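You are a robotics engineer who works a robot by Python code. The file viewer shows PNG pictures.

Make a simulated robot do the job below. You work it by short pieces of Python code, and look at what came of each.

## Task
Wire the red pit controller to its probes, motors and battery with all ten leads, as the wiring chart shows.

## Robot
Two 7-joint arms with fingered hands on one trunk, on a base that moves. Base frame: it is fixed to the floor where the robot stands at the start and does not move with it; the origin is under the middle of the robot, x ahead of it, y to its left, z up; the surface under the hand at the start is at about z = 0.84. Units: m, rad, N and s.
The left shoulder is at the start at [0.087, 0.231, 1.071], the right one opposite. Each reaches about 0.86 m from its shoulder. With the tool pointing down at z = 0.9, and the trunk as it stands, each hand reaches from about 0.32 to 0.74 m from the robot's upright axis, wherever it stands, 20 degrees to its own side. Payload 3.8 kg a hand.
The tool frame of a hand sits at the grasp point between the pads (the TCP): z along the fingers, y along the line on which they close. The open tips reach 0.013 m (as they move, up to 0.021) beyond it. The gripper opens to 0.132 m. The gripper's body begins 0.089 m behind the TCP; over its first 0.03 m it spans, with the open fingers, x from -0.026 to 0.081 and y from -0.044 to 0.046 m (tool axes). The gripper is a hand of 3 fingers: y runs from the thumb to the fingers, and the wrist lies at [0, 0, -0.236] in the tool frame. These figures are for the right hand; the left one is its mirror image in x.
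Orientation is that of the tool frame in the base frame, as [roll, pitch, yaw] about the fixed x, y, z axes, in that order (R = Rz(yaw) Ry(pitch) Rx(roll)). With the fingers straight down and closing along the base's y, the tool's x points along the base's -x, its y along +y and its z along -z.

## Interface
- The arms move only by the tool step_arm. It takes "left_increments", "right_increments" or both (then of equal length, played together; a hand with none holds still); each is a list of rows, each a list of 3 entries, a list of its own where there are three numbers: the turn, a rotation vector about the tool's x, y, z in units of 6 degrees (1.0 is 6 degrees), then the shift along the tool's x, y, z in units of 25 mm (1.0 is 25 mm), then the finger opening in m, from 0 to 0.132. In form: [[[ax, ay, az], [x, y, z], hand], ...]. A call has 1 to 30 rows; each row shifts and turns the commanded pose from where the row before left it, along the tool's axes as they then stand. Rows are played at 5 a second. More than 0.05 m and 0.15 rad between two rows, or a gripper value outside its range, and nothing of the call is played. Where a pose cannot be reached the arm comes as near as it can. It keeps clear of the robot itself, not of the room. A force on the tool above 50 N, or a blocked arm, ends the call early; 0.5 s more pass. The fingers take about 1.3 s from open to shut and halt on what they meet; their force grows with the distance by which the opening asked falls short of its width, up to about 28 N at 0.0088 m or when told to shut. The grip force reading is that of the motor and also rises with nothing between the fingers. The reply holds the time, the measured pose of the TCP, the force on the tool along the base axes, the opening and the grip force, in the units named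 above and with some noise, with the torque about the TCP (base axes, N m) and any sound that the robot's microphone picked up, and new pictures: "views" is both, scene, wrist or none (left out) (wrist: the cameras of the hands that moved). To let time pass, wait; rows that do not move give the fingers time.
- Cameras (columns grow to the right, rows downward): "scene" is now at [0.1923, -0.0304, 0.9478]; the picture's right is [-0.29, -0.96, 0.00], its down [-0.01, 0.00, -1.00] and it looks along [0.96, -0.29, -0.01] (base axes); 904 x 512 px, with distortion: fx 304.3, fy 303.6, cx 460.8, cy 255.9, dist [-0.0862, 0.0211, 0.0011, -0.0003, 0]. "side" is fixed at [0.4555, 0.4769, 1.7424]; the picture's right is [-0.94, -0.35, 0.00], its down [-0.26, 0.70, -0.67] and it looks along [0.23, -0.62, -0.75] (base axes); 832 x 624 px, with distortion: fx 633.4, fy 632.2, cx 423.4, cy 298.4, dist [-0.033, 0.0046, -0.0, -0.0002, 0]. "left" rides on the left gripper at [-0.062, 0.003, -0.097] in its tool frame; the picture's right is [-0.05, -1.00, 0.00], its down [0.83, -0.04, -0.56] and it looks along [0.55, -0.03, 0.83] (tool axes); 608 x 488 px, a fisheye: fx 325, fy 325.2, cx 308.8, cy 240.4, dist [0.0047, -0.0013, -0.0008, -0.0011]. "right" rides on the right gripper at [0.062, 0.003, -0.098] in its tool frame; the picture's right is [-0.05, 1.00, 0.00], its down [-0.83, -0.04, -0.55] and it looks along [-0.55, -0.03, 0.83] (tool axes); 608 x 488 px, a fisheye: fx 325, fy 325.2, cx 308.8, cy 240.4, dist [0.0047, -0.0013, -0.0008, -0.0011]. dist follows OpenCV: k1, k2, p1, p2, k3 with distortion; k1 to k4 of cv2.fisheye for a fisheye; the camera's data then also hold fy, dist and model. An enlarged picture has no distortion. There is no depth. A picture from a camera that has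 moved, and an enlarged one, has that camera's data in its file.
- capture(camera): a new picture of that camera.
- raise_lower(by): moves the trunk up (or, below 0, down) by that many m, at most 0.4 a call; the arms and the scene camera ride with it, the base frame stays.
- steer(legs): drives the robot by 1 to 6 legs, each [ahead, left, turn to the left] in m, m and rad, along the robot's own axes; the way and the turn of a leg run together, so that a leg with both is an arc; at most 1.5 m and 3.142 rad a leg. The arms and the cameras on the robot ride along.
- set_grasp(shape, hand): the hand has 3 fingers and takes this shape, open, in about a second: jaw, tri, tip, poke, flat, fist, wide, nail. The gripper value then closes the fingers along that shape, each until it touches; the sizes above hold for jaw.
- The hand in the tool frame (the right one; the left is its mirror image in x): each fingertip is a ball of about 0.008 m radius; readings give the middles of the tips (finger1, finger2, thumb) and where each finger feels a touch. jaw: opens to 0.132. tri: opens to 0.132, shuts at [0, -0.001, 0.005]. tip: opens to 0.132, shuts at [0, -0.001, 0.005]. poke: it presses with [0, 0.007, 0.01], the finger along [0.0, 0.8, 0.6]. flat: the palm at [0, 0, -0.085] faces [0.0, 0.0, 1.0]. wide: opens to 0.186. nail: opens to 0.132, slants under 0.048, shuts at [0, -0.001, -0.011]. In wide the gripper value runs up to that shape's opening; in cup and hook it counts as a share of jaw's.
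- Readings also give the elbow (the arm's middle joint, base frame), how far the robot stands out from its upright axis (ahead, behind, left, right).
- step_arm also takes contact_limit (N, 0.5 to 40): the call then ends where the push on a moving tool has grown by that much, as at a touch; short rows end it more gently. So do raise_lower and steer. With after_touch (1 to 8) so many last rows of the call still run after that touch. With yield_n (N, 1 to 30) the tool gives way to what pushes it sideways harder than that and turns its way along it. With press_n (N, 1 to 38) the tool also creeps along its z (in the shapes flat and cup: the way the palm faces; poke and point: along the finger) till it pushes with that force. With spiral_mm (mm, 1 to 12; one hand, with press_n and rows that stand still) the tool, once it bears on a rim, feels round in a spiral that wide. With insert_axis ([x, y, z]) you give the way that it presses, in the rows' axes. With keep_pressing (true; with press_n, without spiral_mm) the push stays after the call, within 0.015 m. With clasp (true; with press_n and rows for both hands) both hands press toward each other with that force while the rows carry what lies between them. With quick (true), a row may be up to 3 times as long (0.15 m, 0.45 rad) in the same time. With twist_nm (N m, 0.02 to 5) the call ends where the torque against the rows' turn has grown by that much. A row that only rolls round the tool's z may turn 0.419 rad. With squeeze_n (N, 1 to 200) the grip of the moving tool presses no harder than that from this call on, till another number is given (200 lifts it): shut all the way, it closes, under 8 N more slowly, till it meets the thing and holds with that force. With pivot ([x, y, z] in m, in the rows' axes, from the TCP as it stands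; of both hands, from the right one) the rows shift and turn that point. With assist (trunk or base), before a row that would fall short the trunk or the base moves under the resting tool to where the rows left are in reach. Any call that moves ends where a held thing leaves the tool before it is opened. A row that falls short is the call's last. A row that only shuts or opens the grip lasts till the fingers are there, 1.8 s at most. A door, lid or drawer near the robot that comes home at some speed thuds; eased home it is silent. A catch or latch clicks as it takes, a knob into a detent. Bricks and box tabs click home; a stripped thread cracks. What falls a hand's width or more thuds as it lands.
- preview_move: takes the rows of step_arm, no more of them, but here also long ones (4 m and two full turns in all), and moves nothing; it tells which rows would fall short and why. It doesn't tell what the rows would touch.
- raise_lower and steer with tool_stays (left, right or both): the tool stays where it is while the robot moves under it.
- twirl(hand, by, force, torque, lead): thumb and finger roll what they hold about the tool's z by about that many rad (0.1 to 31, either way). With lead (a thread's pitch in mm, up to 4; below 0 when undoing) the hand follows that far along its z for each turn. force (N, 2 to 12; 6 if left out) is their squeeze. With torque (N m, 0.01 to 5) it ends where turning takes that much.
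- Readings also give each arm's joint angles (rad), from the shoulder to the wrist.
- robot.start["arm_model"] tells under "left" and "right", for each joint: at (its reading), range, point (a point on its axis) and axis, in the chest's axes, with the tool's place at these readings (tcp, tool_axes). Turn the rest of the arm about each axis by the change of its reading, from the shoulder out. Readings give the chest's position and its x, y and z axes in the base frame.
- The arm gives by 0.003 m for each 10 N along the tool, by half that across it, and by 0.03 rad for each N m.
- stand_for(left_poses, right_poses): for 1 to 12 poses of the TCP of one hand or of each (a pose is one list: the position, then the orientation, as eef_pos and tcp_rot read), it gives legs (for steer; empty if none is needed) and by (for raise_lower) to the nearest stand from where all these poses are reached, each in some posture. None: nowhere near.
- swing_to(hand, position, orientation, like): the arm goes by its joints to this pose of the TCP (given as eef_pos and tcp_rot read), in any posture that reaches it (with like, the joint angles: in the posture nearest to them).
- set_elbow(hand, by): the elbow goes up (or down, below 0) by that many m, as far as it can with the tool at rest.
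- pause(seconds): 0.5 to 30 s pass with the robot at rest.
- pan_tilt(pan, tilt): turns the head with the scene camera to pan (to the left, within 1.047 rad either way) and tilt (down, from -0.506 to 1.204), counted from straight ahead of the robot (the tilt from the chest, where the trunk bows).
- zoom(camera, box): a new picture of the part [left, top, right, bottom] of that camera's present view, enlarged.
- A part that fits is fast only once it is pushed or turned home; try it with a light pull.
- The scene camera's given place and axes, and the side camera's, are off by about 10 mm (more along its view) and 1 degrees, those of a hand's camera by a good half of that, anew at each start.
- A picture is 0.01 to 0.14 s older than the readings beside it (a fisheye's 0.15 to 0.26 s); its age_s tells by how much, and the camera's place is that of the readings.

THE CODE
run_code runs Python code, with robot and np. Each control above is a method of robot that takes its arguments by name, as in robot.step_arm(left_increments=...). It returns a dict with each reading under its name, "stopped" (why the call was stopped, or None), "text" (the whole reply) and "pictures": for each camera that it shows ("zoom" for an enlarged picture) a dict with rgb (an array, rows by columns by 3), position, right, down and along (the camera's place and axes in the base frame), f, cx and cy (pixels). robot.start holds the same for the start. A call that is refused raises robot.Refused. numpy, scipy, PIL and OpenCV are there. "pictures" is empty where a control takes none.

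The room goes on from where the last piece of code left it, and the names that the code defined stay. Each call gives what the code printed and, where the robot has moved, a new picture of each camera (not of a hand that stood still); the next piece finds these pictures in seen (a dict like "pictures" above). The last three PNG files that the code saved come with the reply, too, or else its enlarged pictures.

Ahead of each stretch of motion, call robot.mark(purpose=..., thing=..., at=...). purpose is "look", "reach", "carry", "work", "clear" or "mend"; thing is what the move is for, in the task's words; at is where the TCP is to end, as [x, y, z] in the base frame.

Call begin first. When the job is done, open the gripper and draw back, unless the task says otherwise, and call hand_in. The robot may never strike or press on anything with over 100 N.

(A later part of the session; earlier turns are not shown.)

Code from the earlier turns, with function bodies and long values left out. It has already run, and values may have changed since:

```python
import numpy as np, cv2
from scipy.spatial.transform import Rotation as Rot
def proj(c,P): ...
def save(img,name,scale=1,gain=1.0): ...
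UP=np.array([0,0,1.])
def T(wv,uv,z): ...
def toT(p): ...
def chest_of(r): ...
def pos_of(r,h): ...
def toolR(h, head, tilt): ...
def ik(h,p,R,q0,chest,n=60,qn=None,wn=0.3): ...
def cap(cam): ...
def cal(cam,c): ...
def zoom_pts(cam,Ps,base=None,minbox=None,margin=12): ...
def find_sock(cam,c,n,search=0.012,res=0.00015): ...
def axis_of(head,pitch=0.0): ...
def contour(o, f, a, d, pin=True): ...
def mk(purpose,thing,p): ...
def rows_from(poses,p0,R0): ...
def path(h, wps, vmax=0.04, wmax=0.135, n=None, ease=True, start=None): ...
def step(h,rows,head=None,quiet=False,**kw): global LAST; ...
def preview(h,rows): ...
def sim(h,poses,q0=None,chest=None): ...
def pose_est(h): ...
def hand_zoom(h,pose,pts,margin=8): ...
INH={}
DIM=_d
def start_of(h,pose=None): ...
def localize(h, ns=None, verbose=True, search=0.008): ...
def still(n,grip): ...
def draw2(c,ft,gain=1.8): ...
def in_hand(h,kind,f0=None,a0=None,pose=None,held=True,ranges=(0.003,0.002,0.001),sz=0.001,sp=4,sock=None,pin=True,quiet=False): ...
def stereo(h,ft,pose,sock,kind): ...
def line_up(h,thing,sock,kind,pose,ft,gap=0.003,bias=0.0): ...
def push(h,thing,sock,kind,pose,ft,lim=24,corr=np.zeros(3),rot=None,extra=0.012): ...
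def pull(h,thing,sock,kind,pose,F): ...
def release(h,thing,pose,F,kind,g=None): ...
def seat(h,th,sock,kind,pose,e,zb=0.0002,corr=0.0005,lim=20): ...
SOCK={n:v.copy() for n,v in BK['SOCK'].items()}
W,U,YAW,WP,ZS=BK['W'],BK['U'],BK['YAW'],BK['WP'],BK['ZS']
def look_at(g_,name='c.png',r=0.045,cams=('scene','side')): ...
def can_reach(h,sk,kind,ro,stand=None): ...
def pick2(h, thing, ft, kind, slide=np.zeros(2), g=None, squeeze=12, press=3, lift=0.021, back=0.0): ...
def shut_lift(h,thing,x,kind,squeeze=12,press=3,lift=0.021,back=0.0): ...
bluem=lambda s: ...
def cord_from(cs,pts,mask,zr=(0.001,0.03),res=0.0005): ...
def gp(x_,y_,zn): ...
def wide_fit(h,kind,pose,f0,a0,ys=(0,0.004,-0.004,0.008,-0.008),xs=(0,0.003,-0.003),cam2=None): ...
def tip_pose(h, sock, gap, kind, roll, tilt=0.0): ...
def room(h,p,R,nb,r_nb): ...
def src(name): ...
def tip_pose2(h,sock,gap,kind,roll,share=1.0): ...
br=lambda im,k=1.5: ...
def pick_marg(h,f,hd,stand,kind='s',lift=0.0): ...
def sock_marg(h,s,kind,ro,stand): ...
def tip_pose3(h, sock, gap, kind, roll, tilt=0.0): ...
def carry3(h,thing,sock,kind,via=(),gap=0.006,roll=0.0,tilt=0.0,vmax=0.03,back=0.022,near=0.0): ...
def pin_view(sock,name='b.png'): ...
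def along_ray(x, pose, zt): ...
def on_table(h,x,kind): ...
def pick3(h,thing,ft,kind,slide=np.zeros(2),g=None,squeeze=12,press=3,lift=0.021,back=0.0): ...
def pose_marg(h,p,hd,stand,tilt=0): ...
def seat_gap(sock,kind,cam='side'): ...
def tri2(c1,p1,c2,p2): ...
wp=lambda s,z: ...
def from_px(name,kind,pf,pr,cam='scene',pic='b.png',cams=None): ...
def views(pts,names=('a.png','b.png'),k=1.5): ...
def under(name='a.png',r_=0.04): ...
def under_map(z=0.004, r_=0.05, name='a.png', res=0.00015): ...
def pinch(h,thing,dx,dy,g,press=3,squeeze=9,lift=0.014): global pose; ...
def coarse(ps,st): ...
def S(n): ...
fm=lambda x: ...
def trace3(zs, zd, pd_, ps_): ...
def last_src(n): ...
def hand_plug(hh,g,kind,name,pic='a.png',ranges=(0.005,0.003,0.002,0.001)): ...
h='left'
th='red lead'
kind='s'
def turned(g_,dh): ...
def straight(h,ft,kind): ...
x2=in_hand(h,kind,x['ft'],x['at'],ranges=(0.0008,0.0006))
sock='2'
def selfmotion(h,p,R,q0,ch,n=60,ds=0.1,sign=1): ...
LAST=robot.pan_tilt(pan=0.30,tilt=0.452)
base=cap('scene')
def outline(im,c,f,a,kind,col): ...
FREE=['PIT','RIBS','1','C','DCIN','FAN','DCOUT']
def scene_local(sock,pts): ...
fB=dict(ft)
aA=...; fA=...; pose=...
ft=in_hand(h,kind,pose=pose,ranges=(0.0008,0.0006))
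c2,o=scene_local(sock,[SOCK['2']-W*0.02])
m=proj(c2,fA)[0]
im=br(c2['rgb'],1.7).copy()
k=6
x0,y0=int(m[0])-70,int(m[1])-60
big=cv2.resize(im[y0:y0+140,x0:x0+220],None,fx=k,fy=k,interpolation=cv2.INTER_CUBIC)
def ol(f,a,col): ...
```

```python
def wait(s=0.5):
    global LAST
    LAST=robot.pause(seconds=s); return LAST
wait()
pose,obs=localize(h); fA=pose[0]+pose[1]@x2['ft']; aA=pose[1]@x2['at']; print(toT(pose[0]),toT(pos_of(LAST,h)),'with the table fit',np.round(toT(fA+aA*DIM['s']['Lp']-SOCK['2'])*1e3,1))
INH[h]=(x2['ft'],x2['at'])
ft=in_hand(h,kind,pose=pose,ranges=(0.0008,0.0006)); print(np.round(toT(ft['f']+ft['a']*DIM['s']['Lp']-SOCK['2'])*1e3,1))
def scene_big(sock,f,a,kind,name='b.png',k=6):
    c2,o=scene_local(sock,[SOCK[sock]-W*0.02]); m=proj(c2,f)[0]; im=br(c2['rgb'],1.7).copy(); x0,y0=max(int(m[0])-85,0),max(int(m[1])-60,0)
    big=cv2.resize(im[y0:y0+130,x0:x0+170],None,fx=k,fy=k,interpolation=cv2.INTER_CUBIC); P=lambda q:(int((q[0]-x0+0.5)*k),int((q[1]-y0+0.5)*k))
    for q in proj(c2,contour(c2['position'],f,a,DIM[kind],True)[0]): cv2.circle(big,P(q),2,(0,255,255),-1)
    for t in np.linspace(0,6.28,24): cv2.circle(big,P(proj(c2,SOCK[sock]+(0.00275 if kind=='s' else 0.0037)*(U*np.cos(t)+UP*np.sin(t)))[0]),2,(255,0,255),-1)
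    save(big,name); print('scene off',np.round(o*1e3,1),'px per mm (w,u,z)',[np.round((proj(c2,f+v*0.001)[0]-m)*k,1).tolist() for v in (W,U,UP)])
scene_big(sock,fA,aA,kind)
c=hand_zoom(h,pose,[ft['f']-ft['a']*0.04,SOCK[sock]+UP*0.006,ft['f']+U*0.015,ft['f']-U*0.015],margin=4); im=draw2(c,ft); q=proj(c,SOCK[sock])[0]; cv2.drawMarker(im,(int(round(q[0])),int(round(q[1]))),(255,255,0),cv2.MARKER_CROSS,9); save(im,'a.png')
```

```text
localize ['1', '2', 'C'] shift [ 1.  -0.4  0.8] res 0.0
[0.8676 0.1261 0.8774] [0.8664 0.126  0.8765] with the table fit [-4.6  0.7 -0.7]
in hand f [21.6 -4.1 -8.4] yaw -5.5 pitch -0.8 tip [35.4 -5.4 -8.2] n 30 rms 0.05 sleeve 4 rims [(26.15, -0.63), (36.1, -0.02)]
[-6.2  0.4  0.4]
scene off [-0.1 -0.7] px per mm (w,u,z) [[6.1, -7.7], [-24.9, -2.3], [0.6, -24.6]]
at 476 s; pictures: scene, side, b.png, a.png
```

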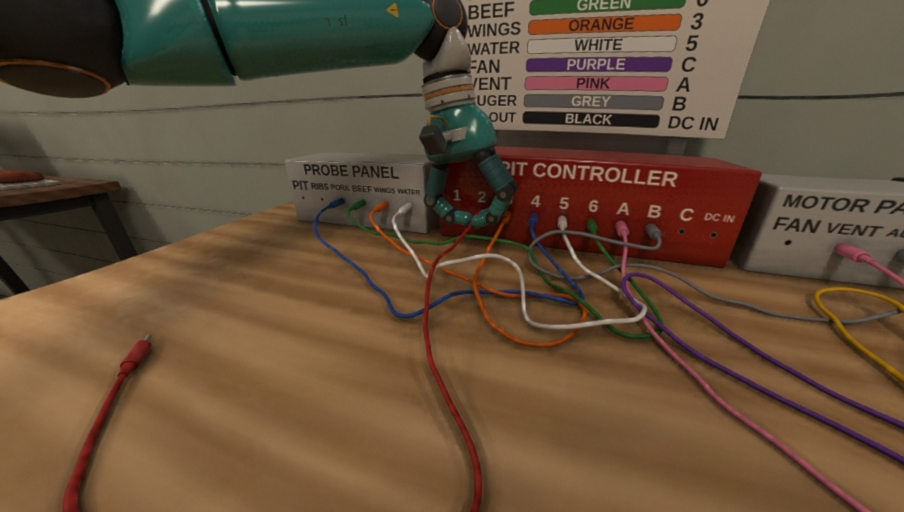

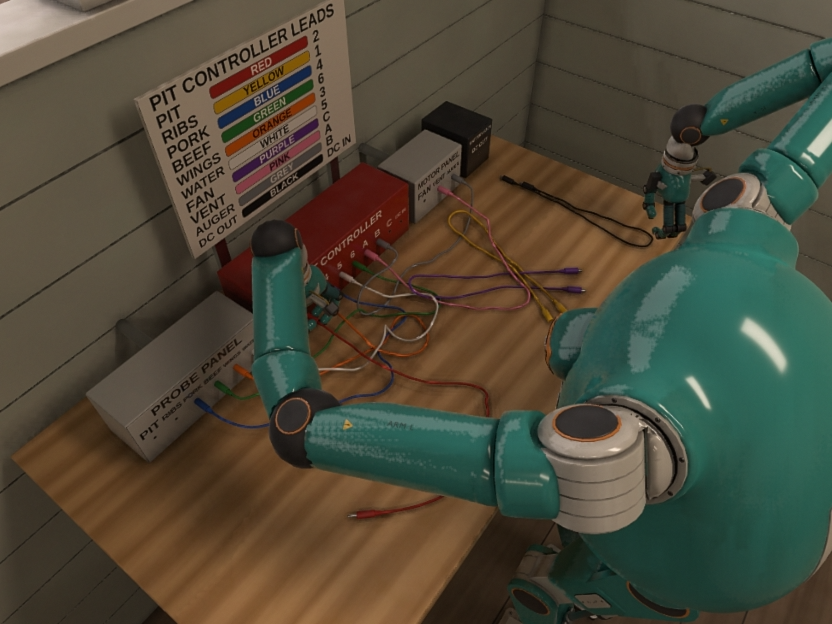

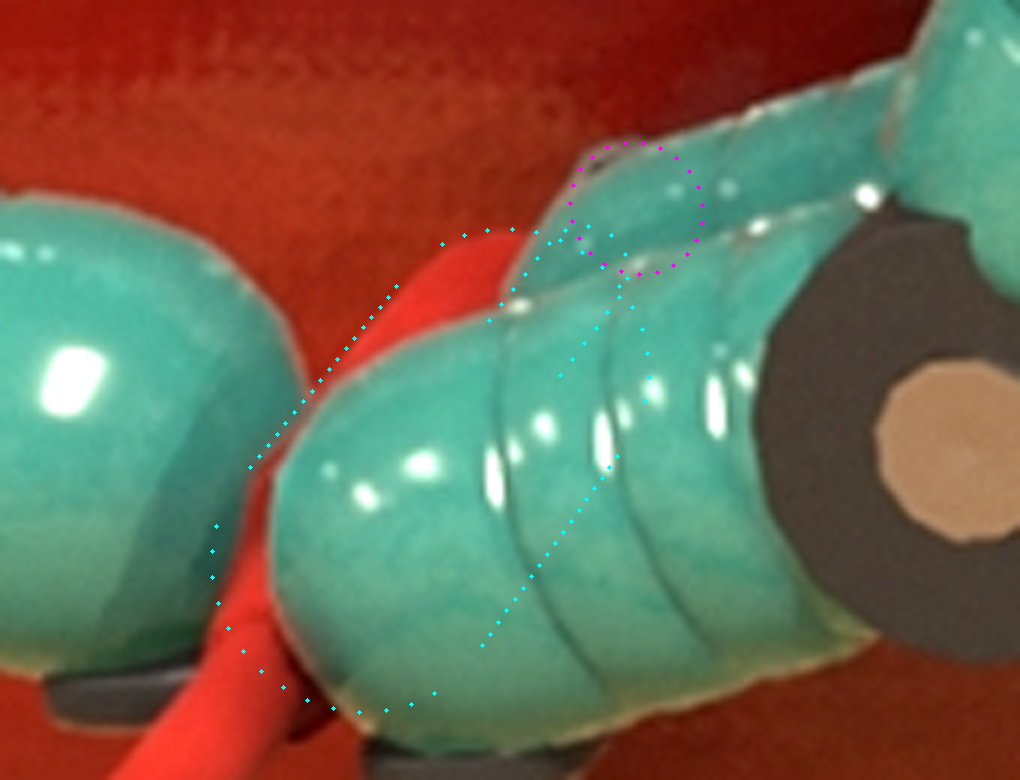

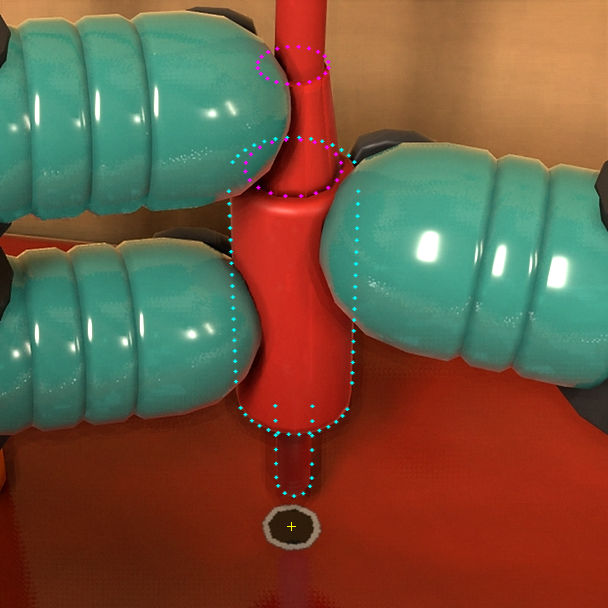

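```python
exec(last_src('line_up')[1].replace('still(1,0)','still(3,0)'))
INH[h]=(x2['ft'],x2['at']); e=np.array([-0.0046,0.00045,-0.0008])
ok,pose,ft,F=seat(h,th,sock,kind,pose,e)
```

```text
entered: F [-3.3  1.3 -0.4] tq [0.02 0.01 0.04] gf 21.7 [] 
localize [] shift [0. 0. 0.] res 0.0
in hand f [20.8 -3.9 -8.9] yaw -5.4 pitch -0.4 tip [34.6 -5.2 -8.8] n 15 rms 0.03 sleeve 5 rims [(26.0, -0.593), (36.3, -0.02)]
tip - socket (w,u,z) mm [3.1 0.2 0.1] face gap 10.8 head -0.4 pitch -0.2
CHECK entry [[-0.0113, 0.0028, -0.008], [0.0112, 0.0041, -0.0094], [0.0026, -0.0051, -0.0071]]
at 477 s; pictures: scene, left, side, a.png
```

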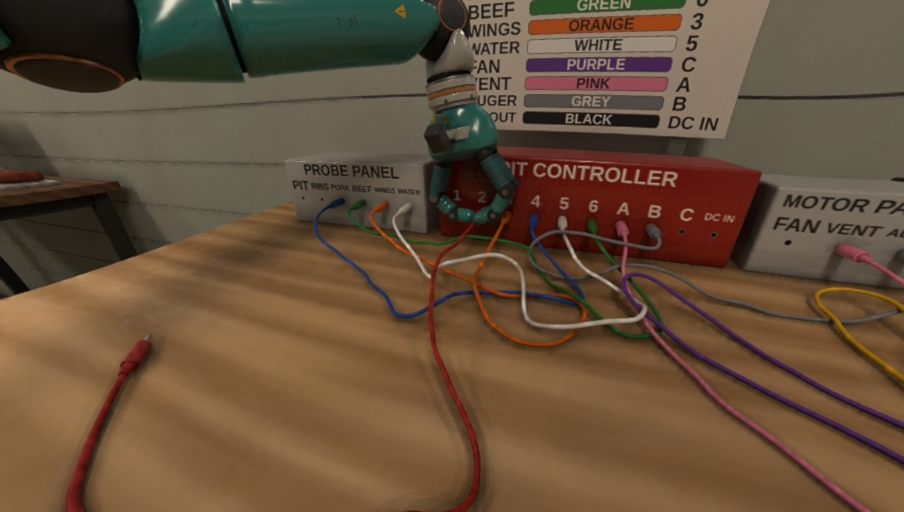

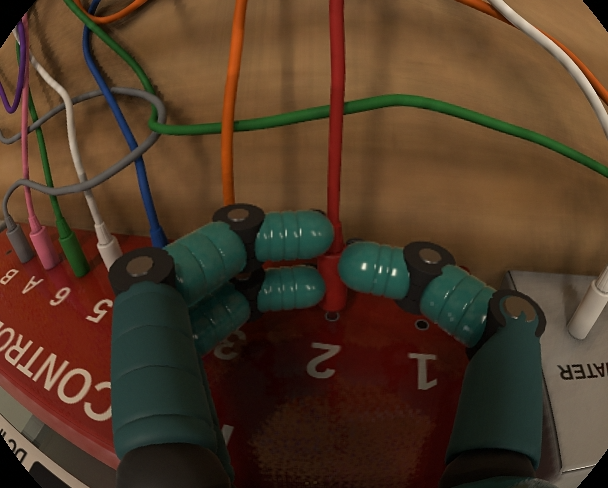

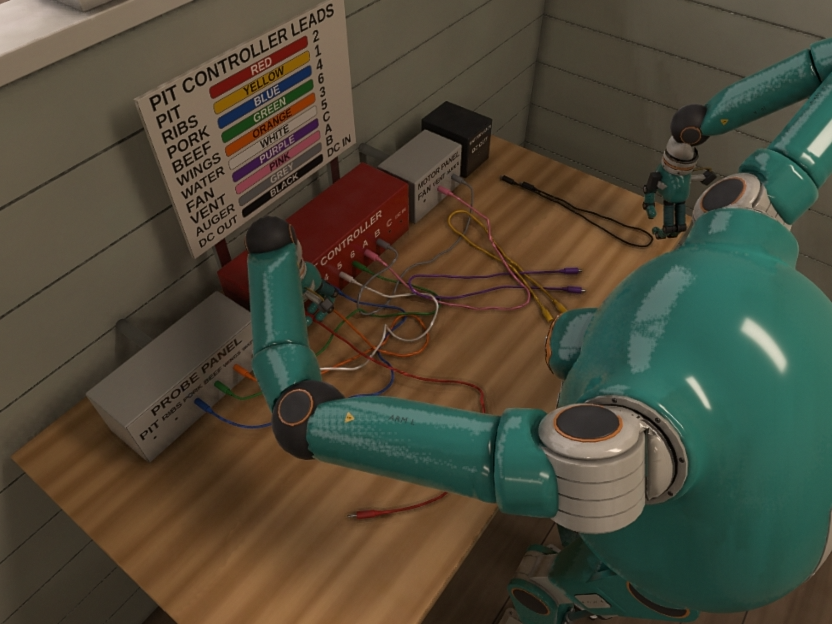

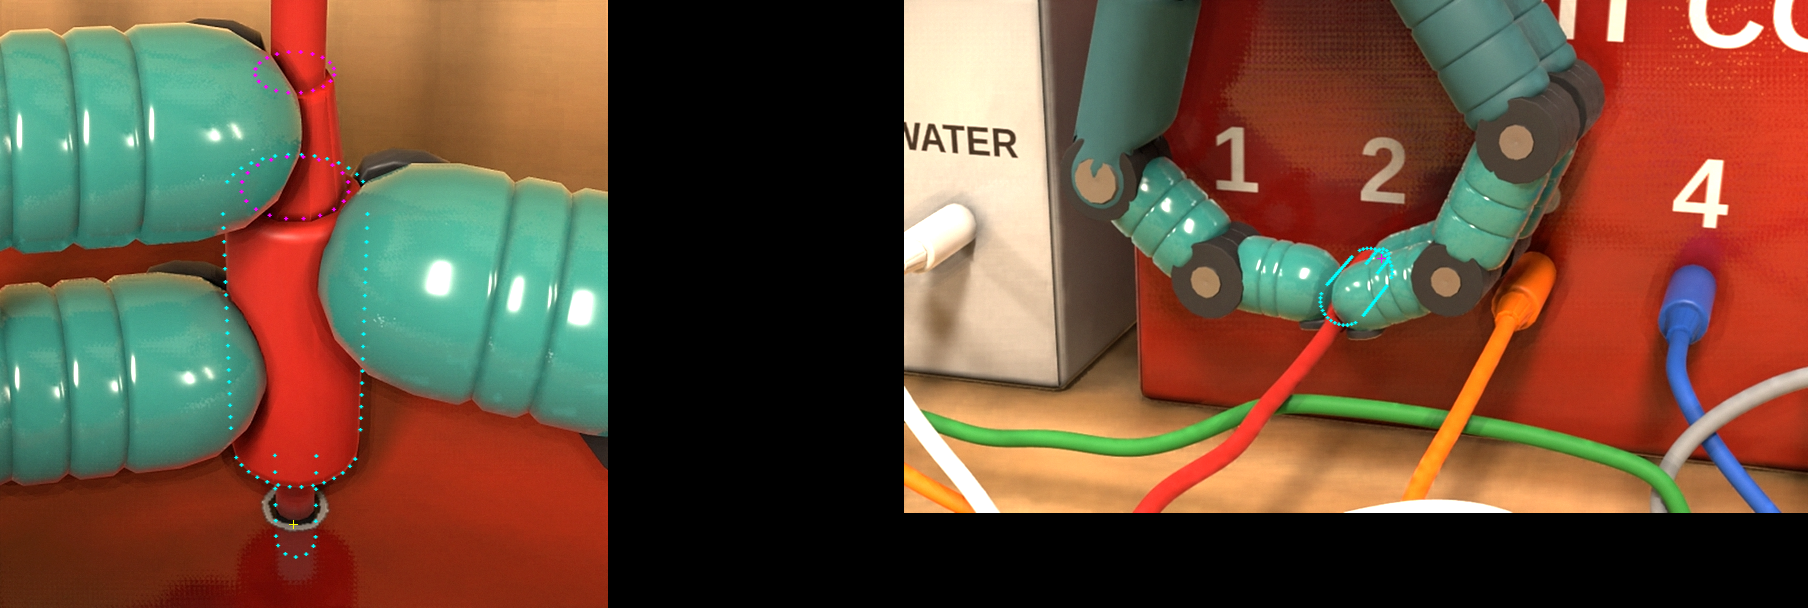

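```python
pose,ft,F,hd=push(h,th,sock,kind,pose,ft,lim=20,corr=UP*0.0004+U*0.0003)
if hd:
    ok,pose,F=pull(h,th,sock,kind,pose,F); print(ok)
```

```text
pushed: F [-8.3  1.1  1.6] tq [-0.   -0.13  0.11] gf 22.0 ['heard: snap'] stopped in row 10 (left hand): the force on the tool changed [[-0.0096, 0.0028, -0.0079], [0.0096, 0.0035, -0.0087], [0.0013, -0.0058, -0.008]]
localize [] shift [0. 0. 0.] res 0.0
in hand f [19.7 -3.7 -8.7] yaw -5.2 pitch -1.3 tip [33.5 -4.9 -8.4] n 15 rms 0.04 sleeve 5 rims [(26.1, -0.621), (36.1, -0.029)]
tip - socket (w,u,z) mm [10.4  0.5 -0.3] face gap 3.5 head -0.7 pitch -1.3
pull F [3.4 0.5 0.1] gap 2.9 []
False
at 481 s; pictures: scene, left, side, a.png
```

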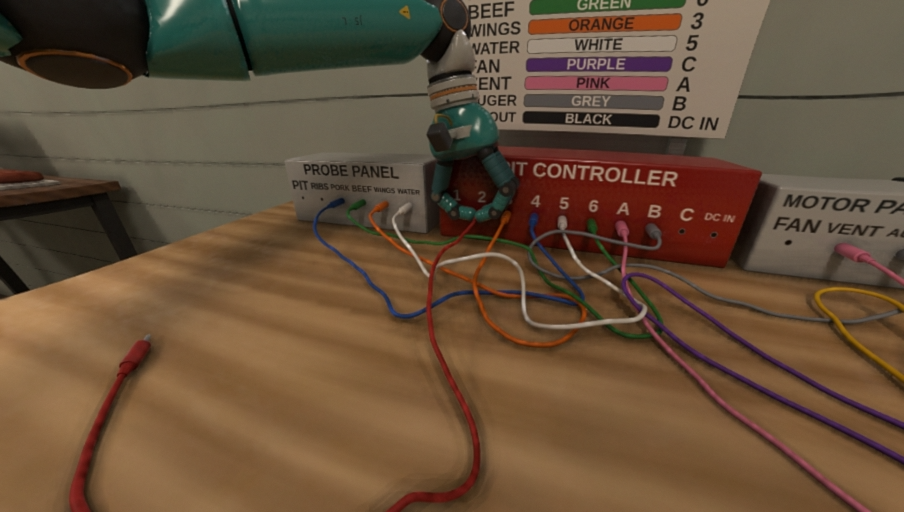

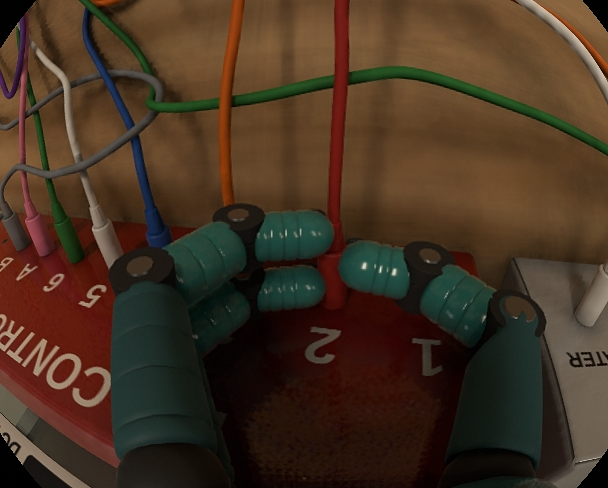

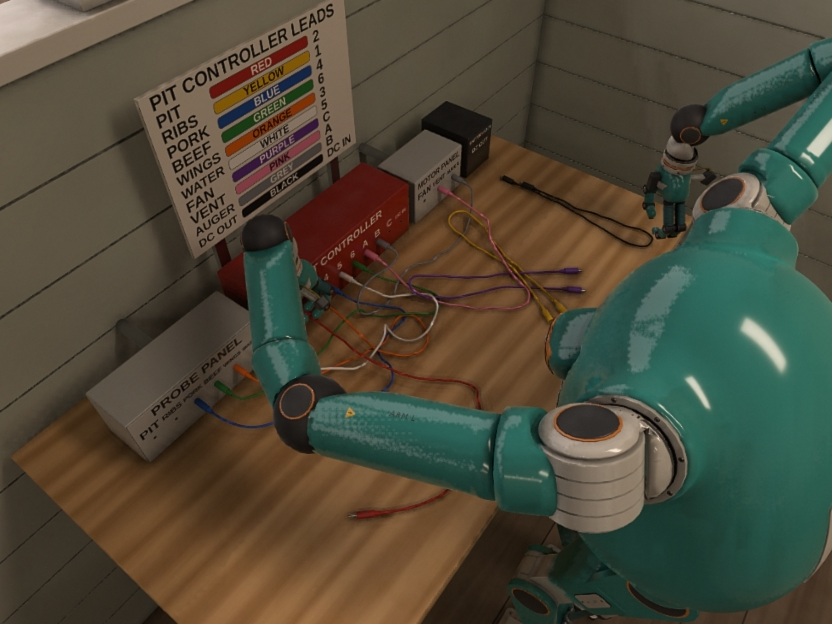

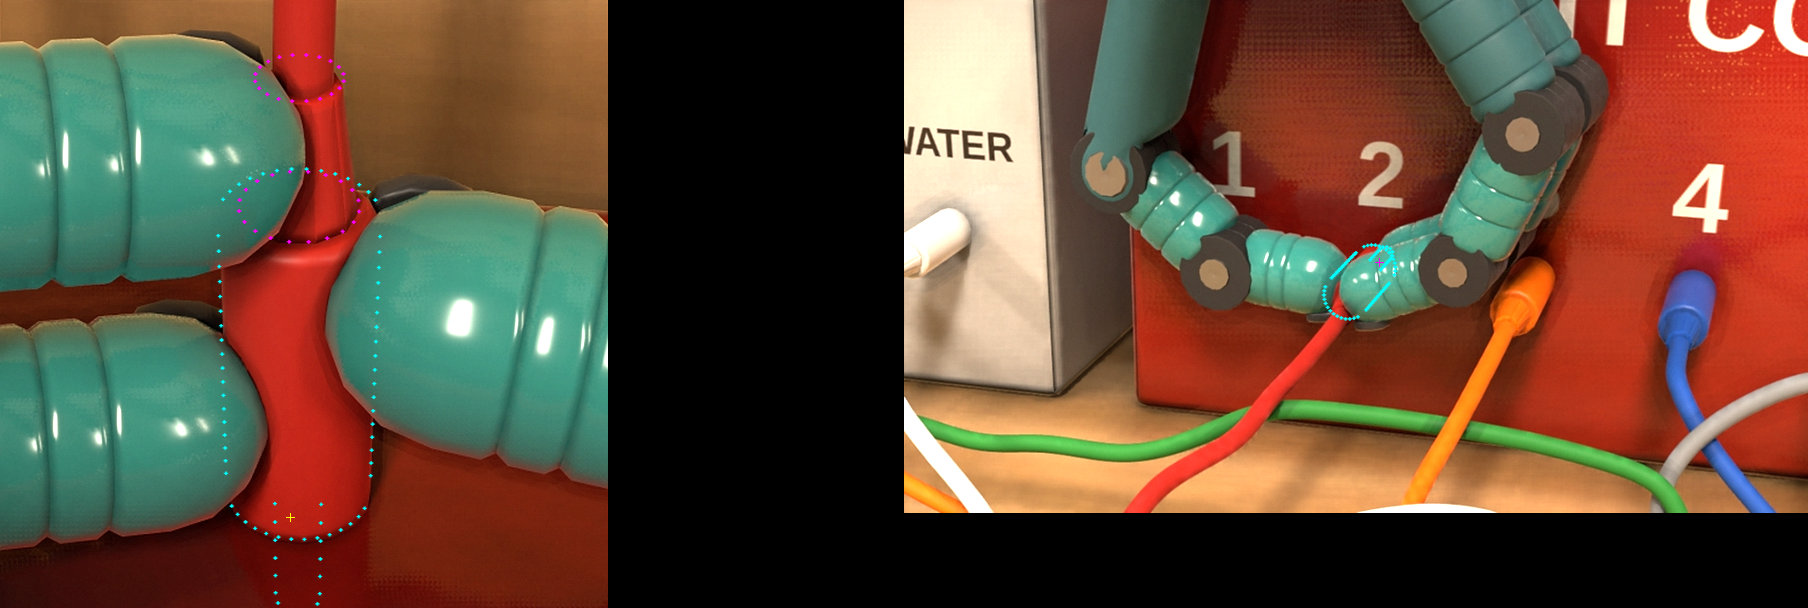

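```python
st,up=release(h,th,pose,F,kind,g=0.016)
tg=T(0.70,0.47,1.02); mk('clear',th,tg)
rows,ps,he=path(h,[up,(T(0.83,0.15,0.97),-8,0,0.022,st[4]*0.6),(T(0.75,0.32,1.02),-20,0,0.022),(tg,-30,0,0.022)],start=st); pv=preview(h,rows); print(len(rows),pv.split('\n')[0][:200],sim(h,ps))
if pv.startswith('every'):
    r=step(h,rows,head=he); print(seat_gap('2','s'),seat_gap('3','s'))
    FREE=[n for n in FREE if n!='2']
```

```text
released, width 0.0144 [] None
13 every row is in reach (array([ 1.5456,  1.8027, -1.1933,  1.8058, -1.2965,  1.5628,  1.4363]), np.float64(0.0), np.float64(0.32))
t=484.8 left T=[0.701  0.4703 1.0207] head -30.1 tilt -0.1 roll [ 0.1  0.  -0. ] F(w,u,z)=[ 0.3  0.3 -0.2] width 0.0198 gf 0.1 q=[ 1.21  1.77 -0.8   1.79 -1.33  1.63  1.45] stop=None
   > left joints allow a turn about the tool's z of: [4.363, -1.571]
   > stops so far: 1
(array([-2.8, -1.5, -0. ]), 0.06, 45, array([[[141,  32,  15],
        [142,  32,  16],
        [141,  32,  15],
        ...,
        [115,  25,   9],
        [114,  24,   8],
        [114,  25,   9]],

       [[142,  32,  15],
        [142,  32,  16],
        [142,  33,  16],
        ...,
        [116,  25,   9],
        [115,  25,   9],
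        [113,  24,   8]],

       [[142,  32,  15],
        [141,  32,  15],
        [139,  30,  13],
        ...,
        [114,  24,   7],
        [115,  25,   9],
        [113,  23,   8]],

       ...,

       [[120,  25,   8],
        [120,  26,   8],
        [121,  27,   9],
        ...,
        [144,  91,  51],
        [145,  92,  52],
        [145,  91,  51]],

       [[120,  26,   8],
        [120,  25,   8],
        [121,  26,   9],
        ...,
        [143,  91,  51],
        [141,  89,  49],
        [143,  89,  49]],

       [[120,  26,   8],
        [120,  25,   9],
        [121,  26,  10],
        ...,
        [144,  92,  51],
        [143,  90,  50],
        [144,  90,  50]]], shape=(300, 300, 3), dtype=uint8)) (array([-2.7, -1.2,  0. ]), 0.07, 48, array([[[144,  33,  16],
        [143,  33,  15],
        [142,  33,  14],
        ...,
        [120,  27,   8],
        [120,  27,   9],
        [120,  27,  10]],

       [[144,  34,  15],
        [144,  34,  16],
        [142,  33,  14],
        ...,
        [120,  27,  10],
        [119,  27,   8],
        [119,  27,   9]],

       [[143,  33,  14],
        [142,  34,  14],
        [141,  33,  14],
        ...,
        [119,  28,  10],
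        [117,  26,   8],
        [118,  27,   9]],

       ...,

       [[ 79,  19,   5],
        [ 79,  18,   4],
        [ 79,  19,   4],
        ...,
        [149,  97,  53],
        [151,  98,  55],
        [150,  97,  55]],

       [[ 79,  19,   6],
        [ 78,  18,   5],
        [ 78,  19,   4],
        ...,
        [149,  96,  53],
        [149,  97,  53],
        [149,  96,  53]],

       [[ 79,  20,   7],
        [ 78,  19,   6],
        [ 78,  19,   4],
        ...,
        [149,  97,  53],
        [148,  96,  52],
        [148,  95,  51]]], shape=(300, 300, 3), dtype=uint8))
at 485 s; pictures: scene, left, side, 3913_zoom.png, 3915_zoom.png
```

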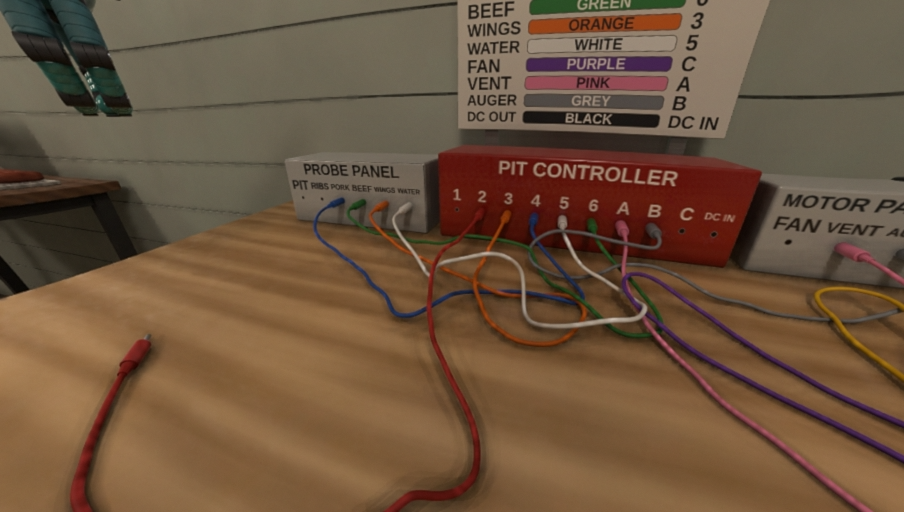

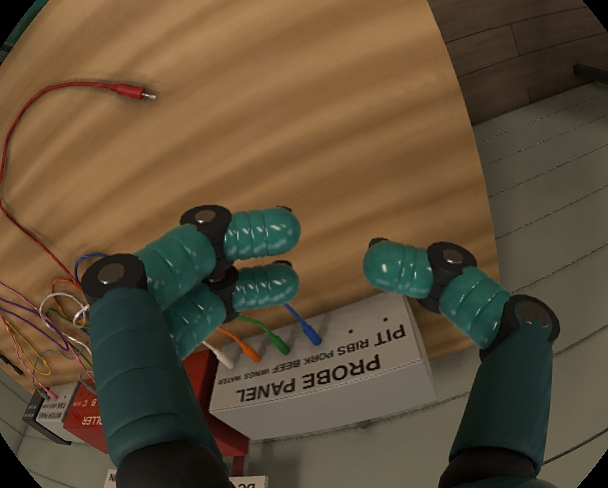

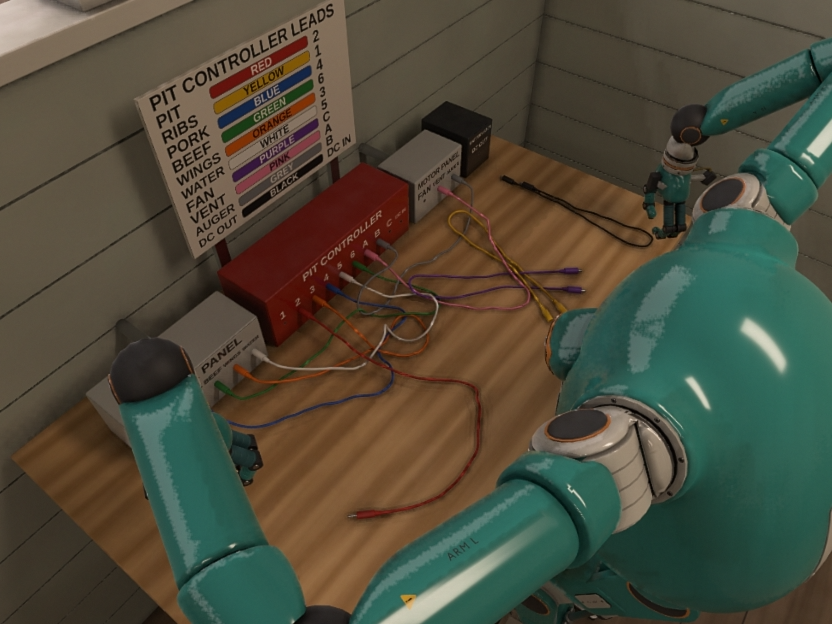

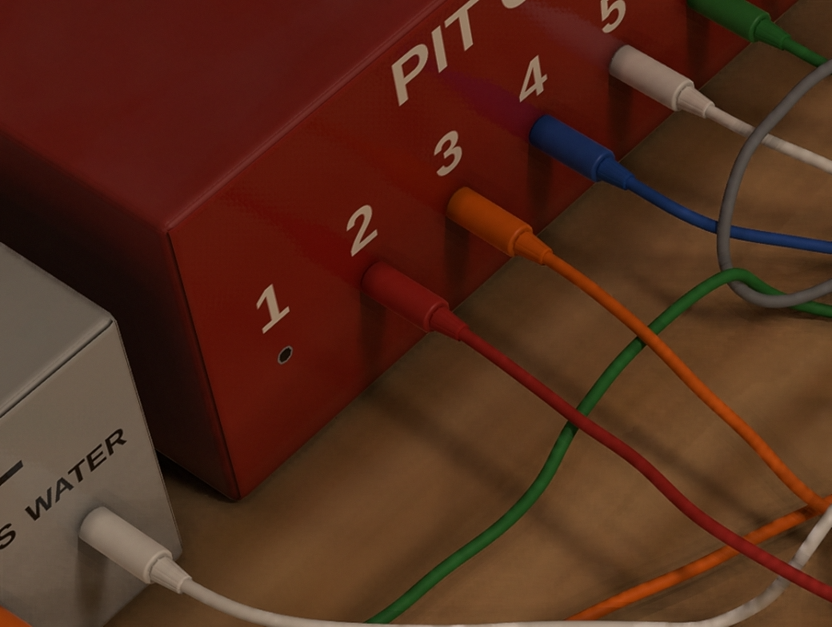

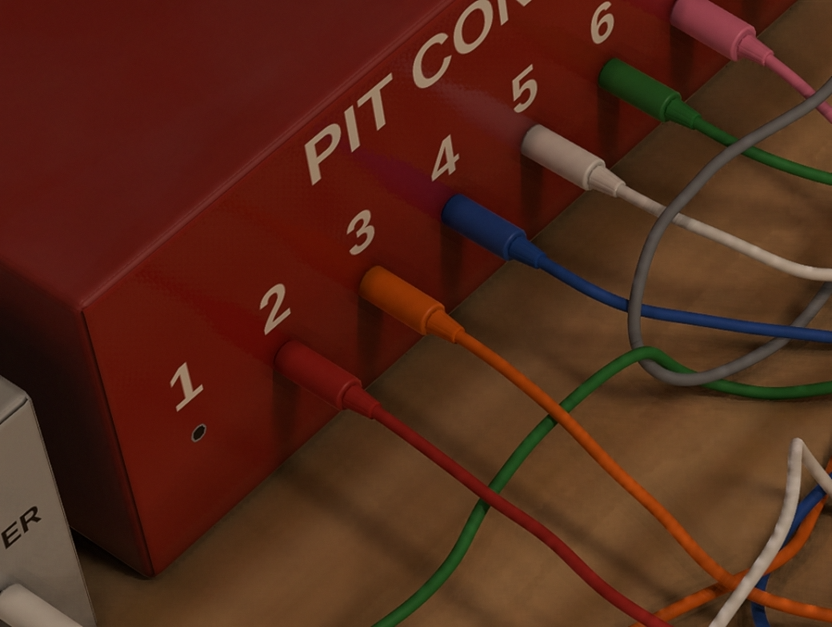

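```python
h='right'; th='yellow lead'; st=start_of(h)
def lean(hd,phi,deg,hh='right'):
    ax=np.cross(axis_of(phi),UP)*np.radians(deg); return toolR(hh,hd,0).T@ax
# check sign: fingers should lean toward phi
Rt=toolR('right',0,0)@Rot.from_rotvec(lean(0,0,30)).as_matrix(); print(toT(Rt[:,2]))
ch=chest_of(LAST)
A_=[(T(0.62,-0.36,0.94),20,0,0.014),(T(0.80,-0.26,0.92),-14,0,0.014),(T(0.835,-0.2495,0.875),-18,0,0.014)]
B_=[(T(0.835,-0.2495,0.84),-18,0,0),(T(0.84,-0.25,0.93),-18,0,0),(T(0.87,-0.265,1.0),-15,10,0),(T(0.89,-0.27,1.10),-10,25,0),(T(0.86,-0.26,1.21),0,38,0),(T(0.80,-0.22,1.30),30,0,0,lean(30,15,45))]
rows,ps,he=path(h,A_,start=st); print(len(rows),preview(h,rows).split('\n')[0][:200],sim(h,ps))
def simlog(h,wps,st,q0=None,every=3):
    rows,ps,he=path(h,wps,start=st); q=np.array(q0 if q0 is not None else LAST[h+'_joint angles']); out=[]
    for i,(p,R,_) in enumerate(ps):
        q,e,mg,el=ik(h,p,R,q,ch,n=14,wn=0.1); out.append((e,mg))
        if every and (i%every==0 or i==len(ps)-1): print(i,np.round(toT(p),2),np.round(q,2),round(e,3),round(mg,2),np.round(toT(el),2))
    return q,np.array(out),ps
q,o,ps=simlog(h,A_+B_,st,every=4)
for (w,u,z,hd,phi,dg) in [(0.66,-0.04,1.27,170,70,50),(0.66,-0.04,1.27,170,90,55),(0.66,-0.04,1.27,150,60,55),(0.68,-0.04,1.27,170,50,50),(0.66,-0.04,1.27,170,110,55)]:
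    C_=[(T(0.74,-0.13,1.30),(hd+30)/2,0,0,lean((hd+30)/2,(15+phi)/2,dg)),(T(w,u,z),hd,0,0,lean(hd,phi,dg)),(T(w,u+0.07,1.17),hd+5,0,0,lean(hd+5,phi,dg*0.7)),(T(w,u+0.2,1.02),180,0,0,lean(180,phi,dg*0.3)),(T(w,u+0.30,0.86),180,0,0)]
    q,o,ps=simlog(h,A_+B_+C_,st,every=0); print((w,u,z,hd,phi,dg),np.round(o[-40:,0].max(),3),np.round(o[-40:,1].min(),2),np.round(q,2))
```

```text
[ 0.5   -0.    -0.866]
13 every row is in reach (array([ 1.4875,  1.0821, -1.2237,  1.4757, -1.5999,  1.4573,  2.602 ]), np.float64(0.0), np.float64(0.09))
0 [ 0.5  -0.44  0.9 ] [ 1.08  2.36 -1.4   2.43 -1.42  0.87  1.16] 0.0 0.09 [ 0.27 -0.49  1.33]
4 [ 0.62 -0.36  0.94] [ 1.17  1.89 -0.99  2.27 -1.4   1.3   1.95] 0.0 0.25 [ 0.39 -0.53  1.25]
8 [ 0.76 -0.28  0.93] [ 1.4   1.35 -1.06  1.85 -1.54  1.54  2.52] 0.0 0.46 [ 0.53 -0.48  1.17]
12 [ 0.84 -0.25  0.85] [ 1.45  1.06 -1.24  1.46 -1.62  1.41  2.6 ] 0.0 0.41 [ 0.59 -0.42  1.13]
16 [ 0.87 -0.26  1.  ] [ 1.73  1.18 -1.26  1.49 -1.57  1.52  2.54] 0.0 0.46 [ 0.59 -0.42  1.21]
20 [ 0.88 -0.27  1.15] [ 1.95  1.35 -1.23  1.69 -1.68  1.46  2.49] 0.0 0.51 [ 0.54 -0.45  1.27]
24 [ 0.83 -0.24  1.27] [ 2.12  1.48 -1.11  1.79 -1.53  1.47  2.21] 0.0 0.54 [ 0.5  -0.47  1.31]
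28 [ 0.8  -0.22  1.3 ] [ 2.16  1.51 -1.07  1.85 -1.47  1.45  2.  ] 0.0 0.55 [ 0.49 -0.47  1.31]
29 [ 0.8  -0.22  1.3 ] [ 2.16  1.51 -1.07  1.85 -1.46  1.45  1.98] 0.0 0.55 [ 0.49 -0.47  1.31]
(0.66, -0.04, 1.27, 170, 70, 50) 0.0 0.26 [ 1.99 -0.14 -1.54  0.94 -1.4   1.33 -0.1 ]
(0.66, -0.04, 1.27, 170, 90, 55) 0.0 0.26 [ 2.   -0.14 -1.56  0.94 -1.38  1.32 -0.1 ]
(0.66, -0.04, 1.27, 150, 60, 55) 0.0 0.26 [ 1.98 -0.14 -1.53  0.94 -1.41  1.34 -0.1 ]
(0.68, -0.04, 1.27, 170, 50, 50) 0.0 0.23 [ 1.97 -0.17 -1.53  0.84 -1.4   1.35 -0.19]
(0.66, -0.04, 1.27, 170, 110, 55) 0.0 0.26 [ 2.01 -0.14 -1.58  0.94 -1.36  1.31 -0.11]
at 485 s; pictures: scene, side
```

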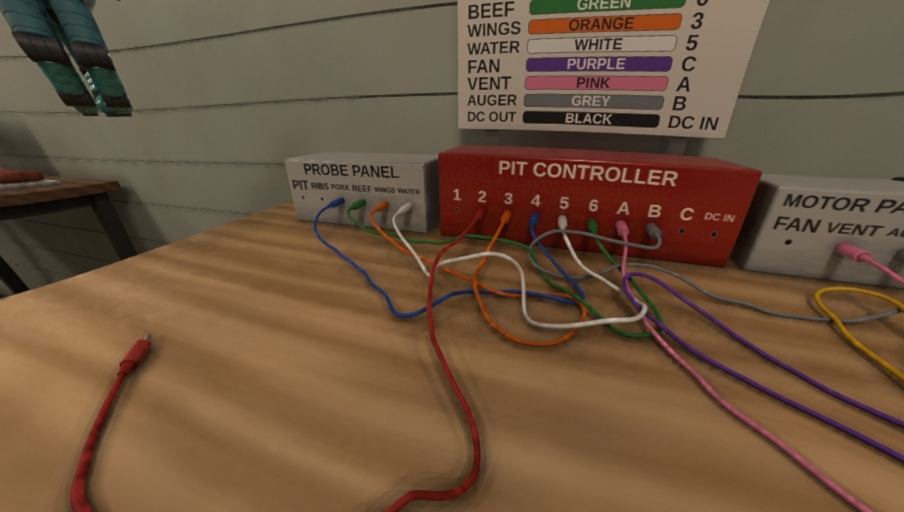

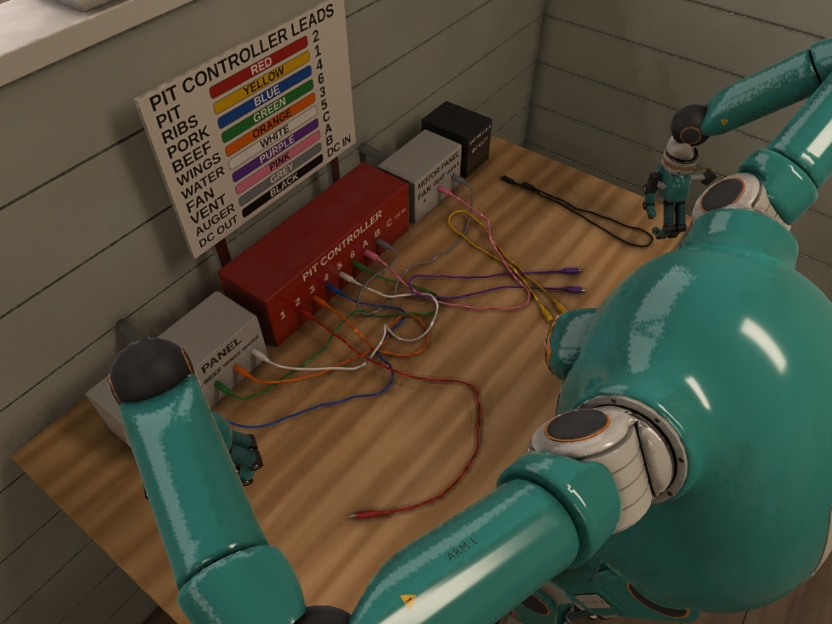

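```python
w,u,z,hd,phi,dg=0.66,-0.04,1.27,170,70,50
C_=[(T(0.74,-0.13,1.30),(hd+30)/2,0,0,lean((hd+30)/2,(15+phi)/2,dg)),(T(w,u,z),hd,0,0,lean(hd,phi,dg)),(T(w,u+0.07,1.17),hd+5,0,0,lean(hd+5,phi,dg*0.7)),(T(w,u+0.2,1.02),180,0,0,lean(180,phi,dg*0.3)),(T(w,u+0.30,0.86),180,0,0)]
rows,ps,he=path(h,A_+B_+C_,start=st); n=len(ps); sub=ps[2::3]+[ps[-1]]; print(n,len(sub))
pv=preview(h,rows_from(sub,*st[:2])); print(pv.split('\n')[0][:400]); print([np.round(toT(p[0]),2).tolist() for p in sub[-8:]])
```

```text
60 21
every row is in reach
[[0.7, -0.1, 1.3], [0.67, -0.07, 1.29], [0.66, -0.01, 1.23], [0.66, 0.06, 1.13], [0.66, 0.14, 1.04], [0.66, 0.21, 0.94], [0.66, 0.26, 0.86], [0.66, 0.26, 0.86]]
at 485 s; pictures: scene, side
```

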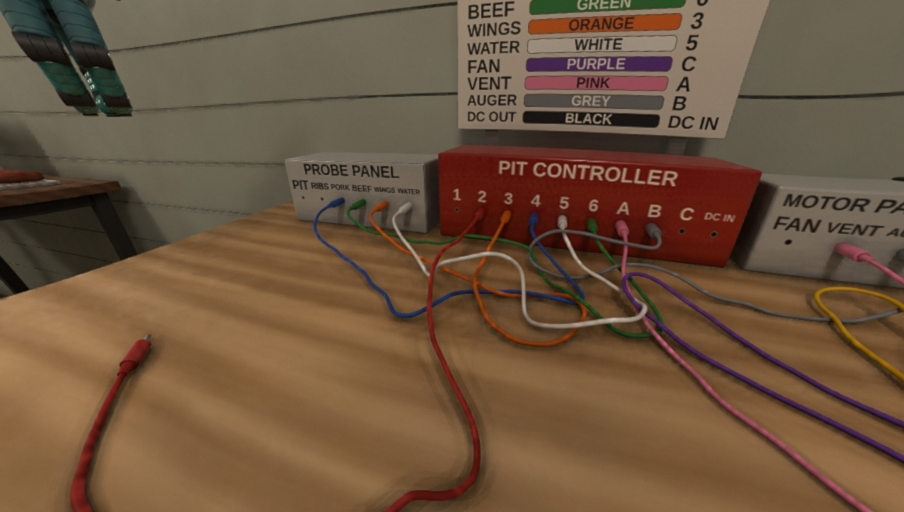

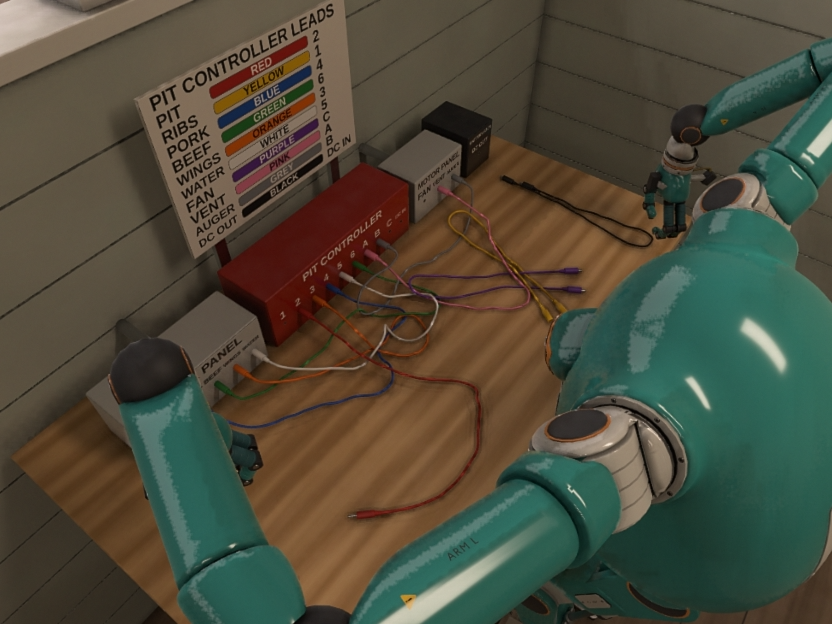

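```python
g=0.014; A_=[(T(0.62,-0.36,0.94),20,0,g),(T(0.80,-0.255,0.92),-14,0,g),(T(0.834,-0.2485,0.872),-18,0,g)]
mk('reach',th,T(0.834,-0.2485,0.838))
rows,ps,he=path(h,A_,start=st); r=step(h,rows+still(2,g),head=he); pose=pose_est(h)
under_map(z=0.008)
z=cal('scene',zoom_pts('scene',[pose[0]+UP*0.04+W*0.04,pose[0]-UP*0.04-W*0.04,pose[0]+U*0.05,pose[0]-U*0.03])); save(br(z['rgb'],1.5),'b.png')
```

```text
t=487.8 right T=[ 0.8354 -0.25    0.8706] head -17.9 tilt 0.0 roll [-0.1  0.   0. ] F(w,u,z)=[ 0.2  0.5 -0.7] width 0.0147 gf 0.0 q=[ 1.42  1.06 -1.11  1.47 -1.66  1.51  2.6 ] stop=None
   > left_mean force: [0.11, -0.11, 0.12]
   > right_mean force: [-0.15, 0.08, -0.46]
   > right joints allow a turn about the tool's z of: [0.349, -5.585]
   > stops so far: 1
at 488 s; pictures: scene, right, side, a.png, b.png
```

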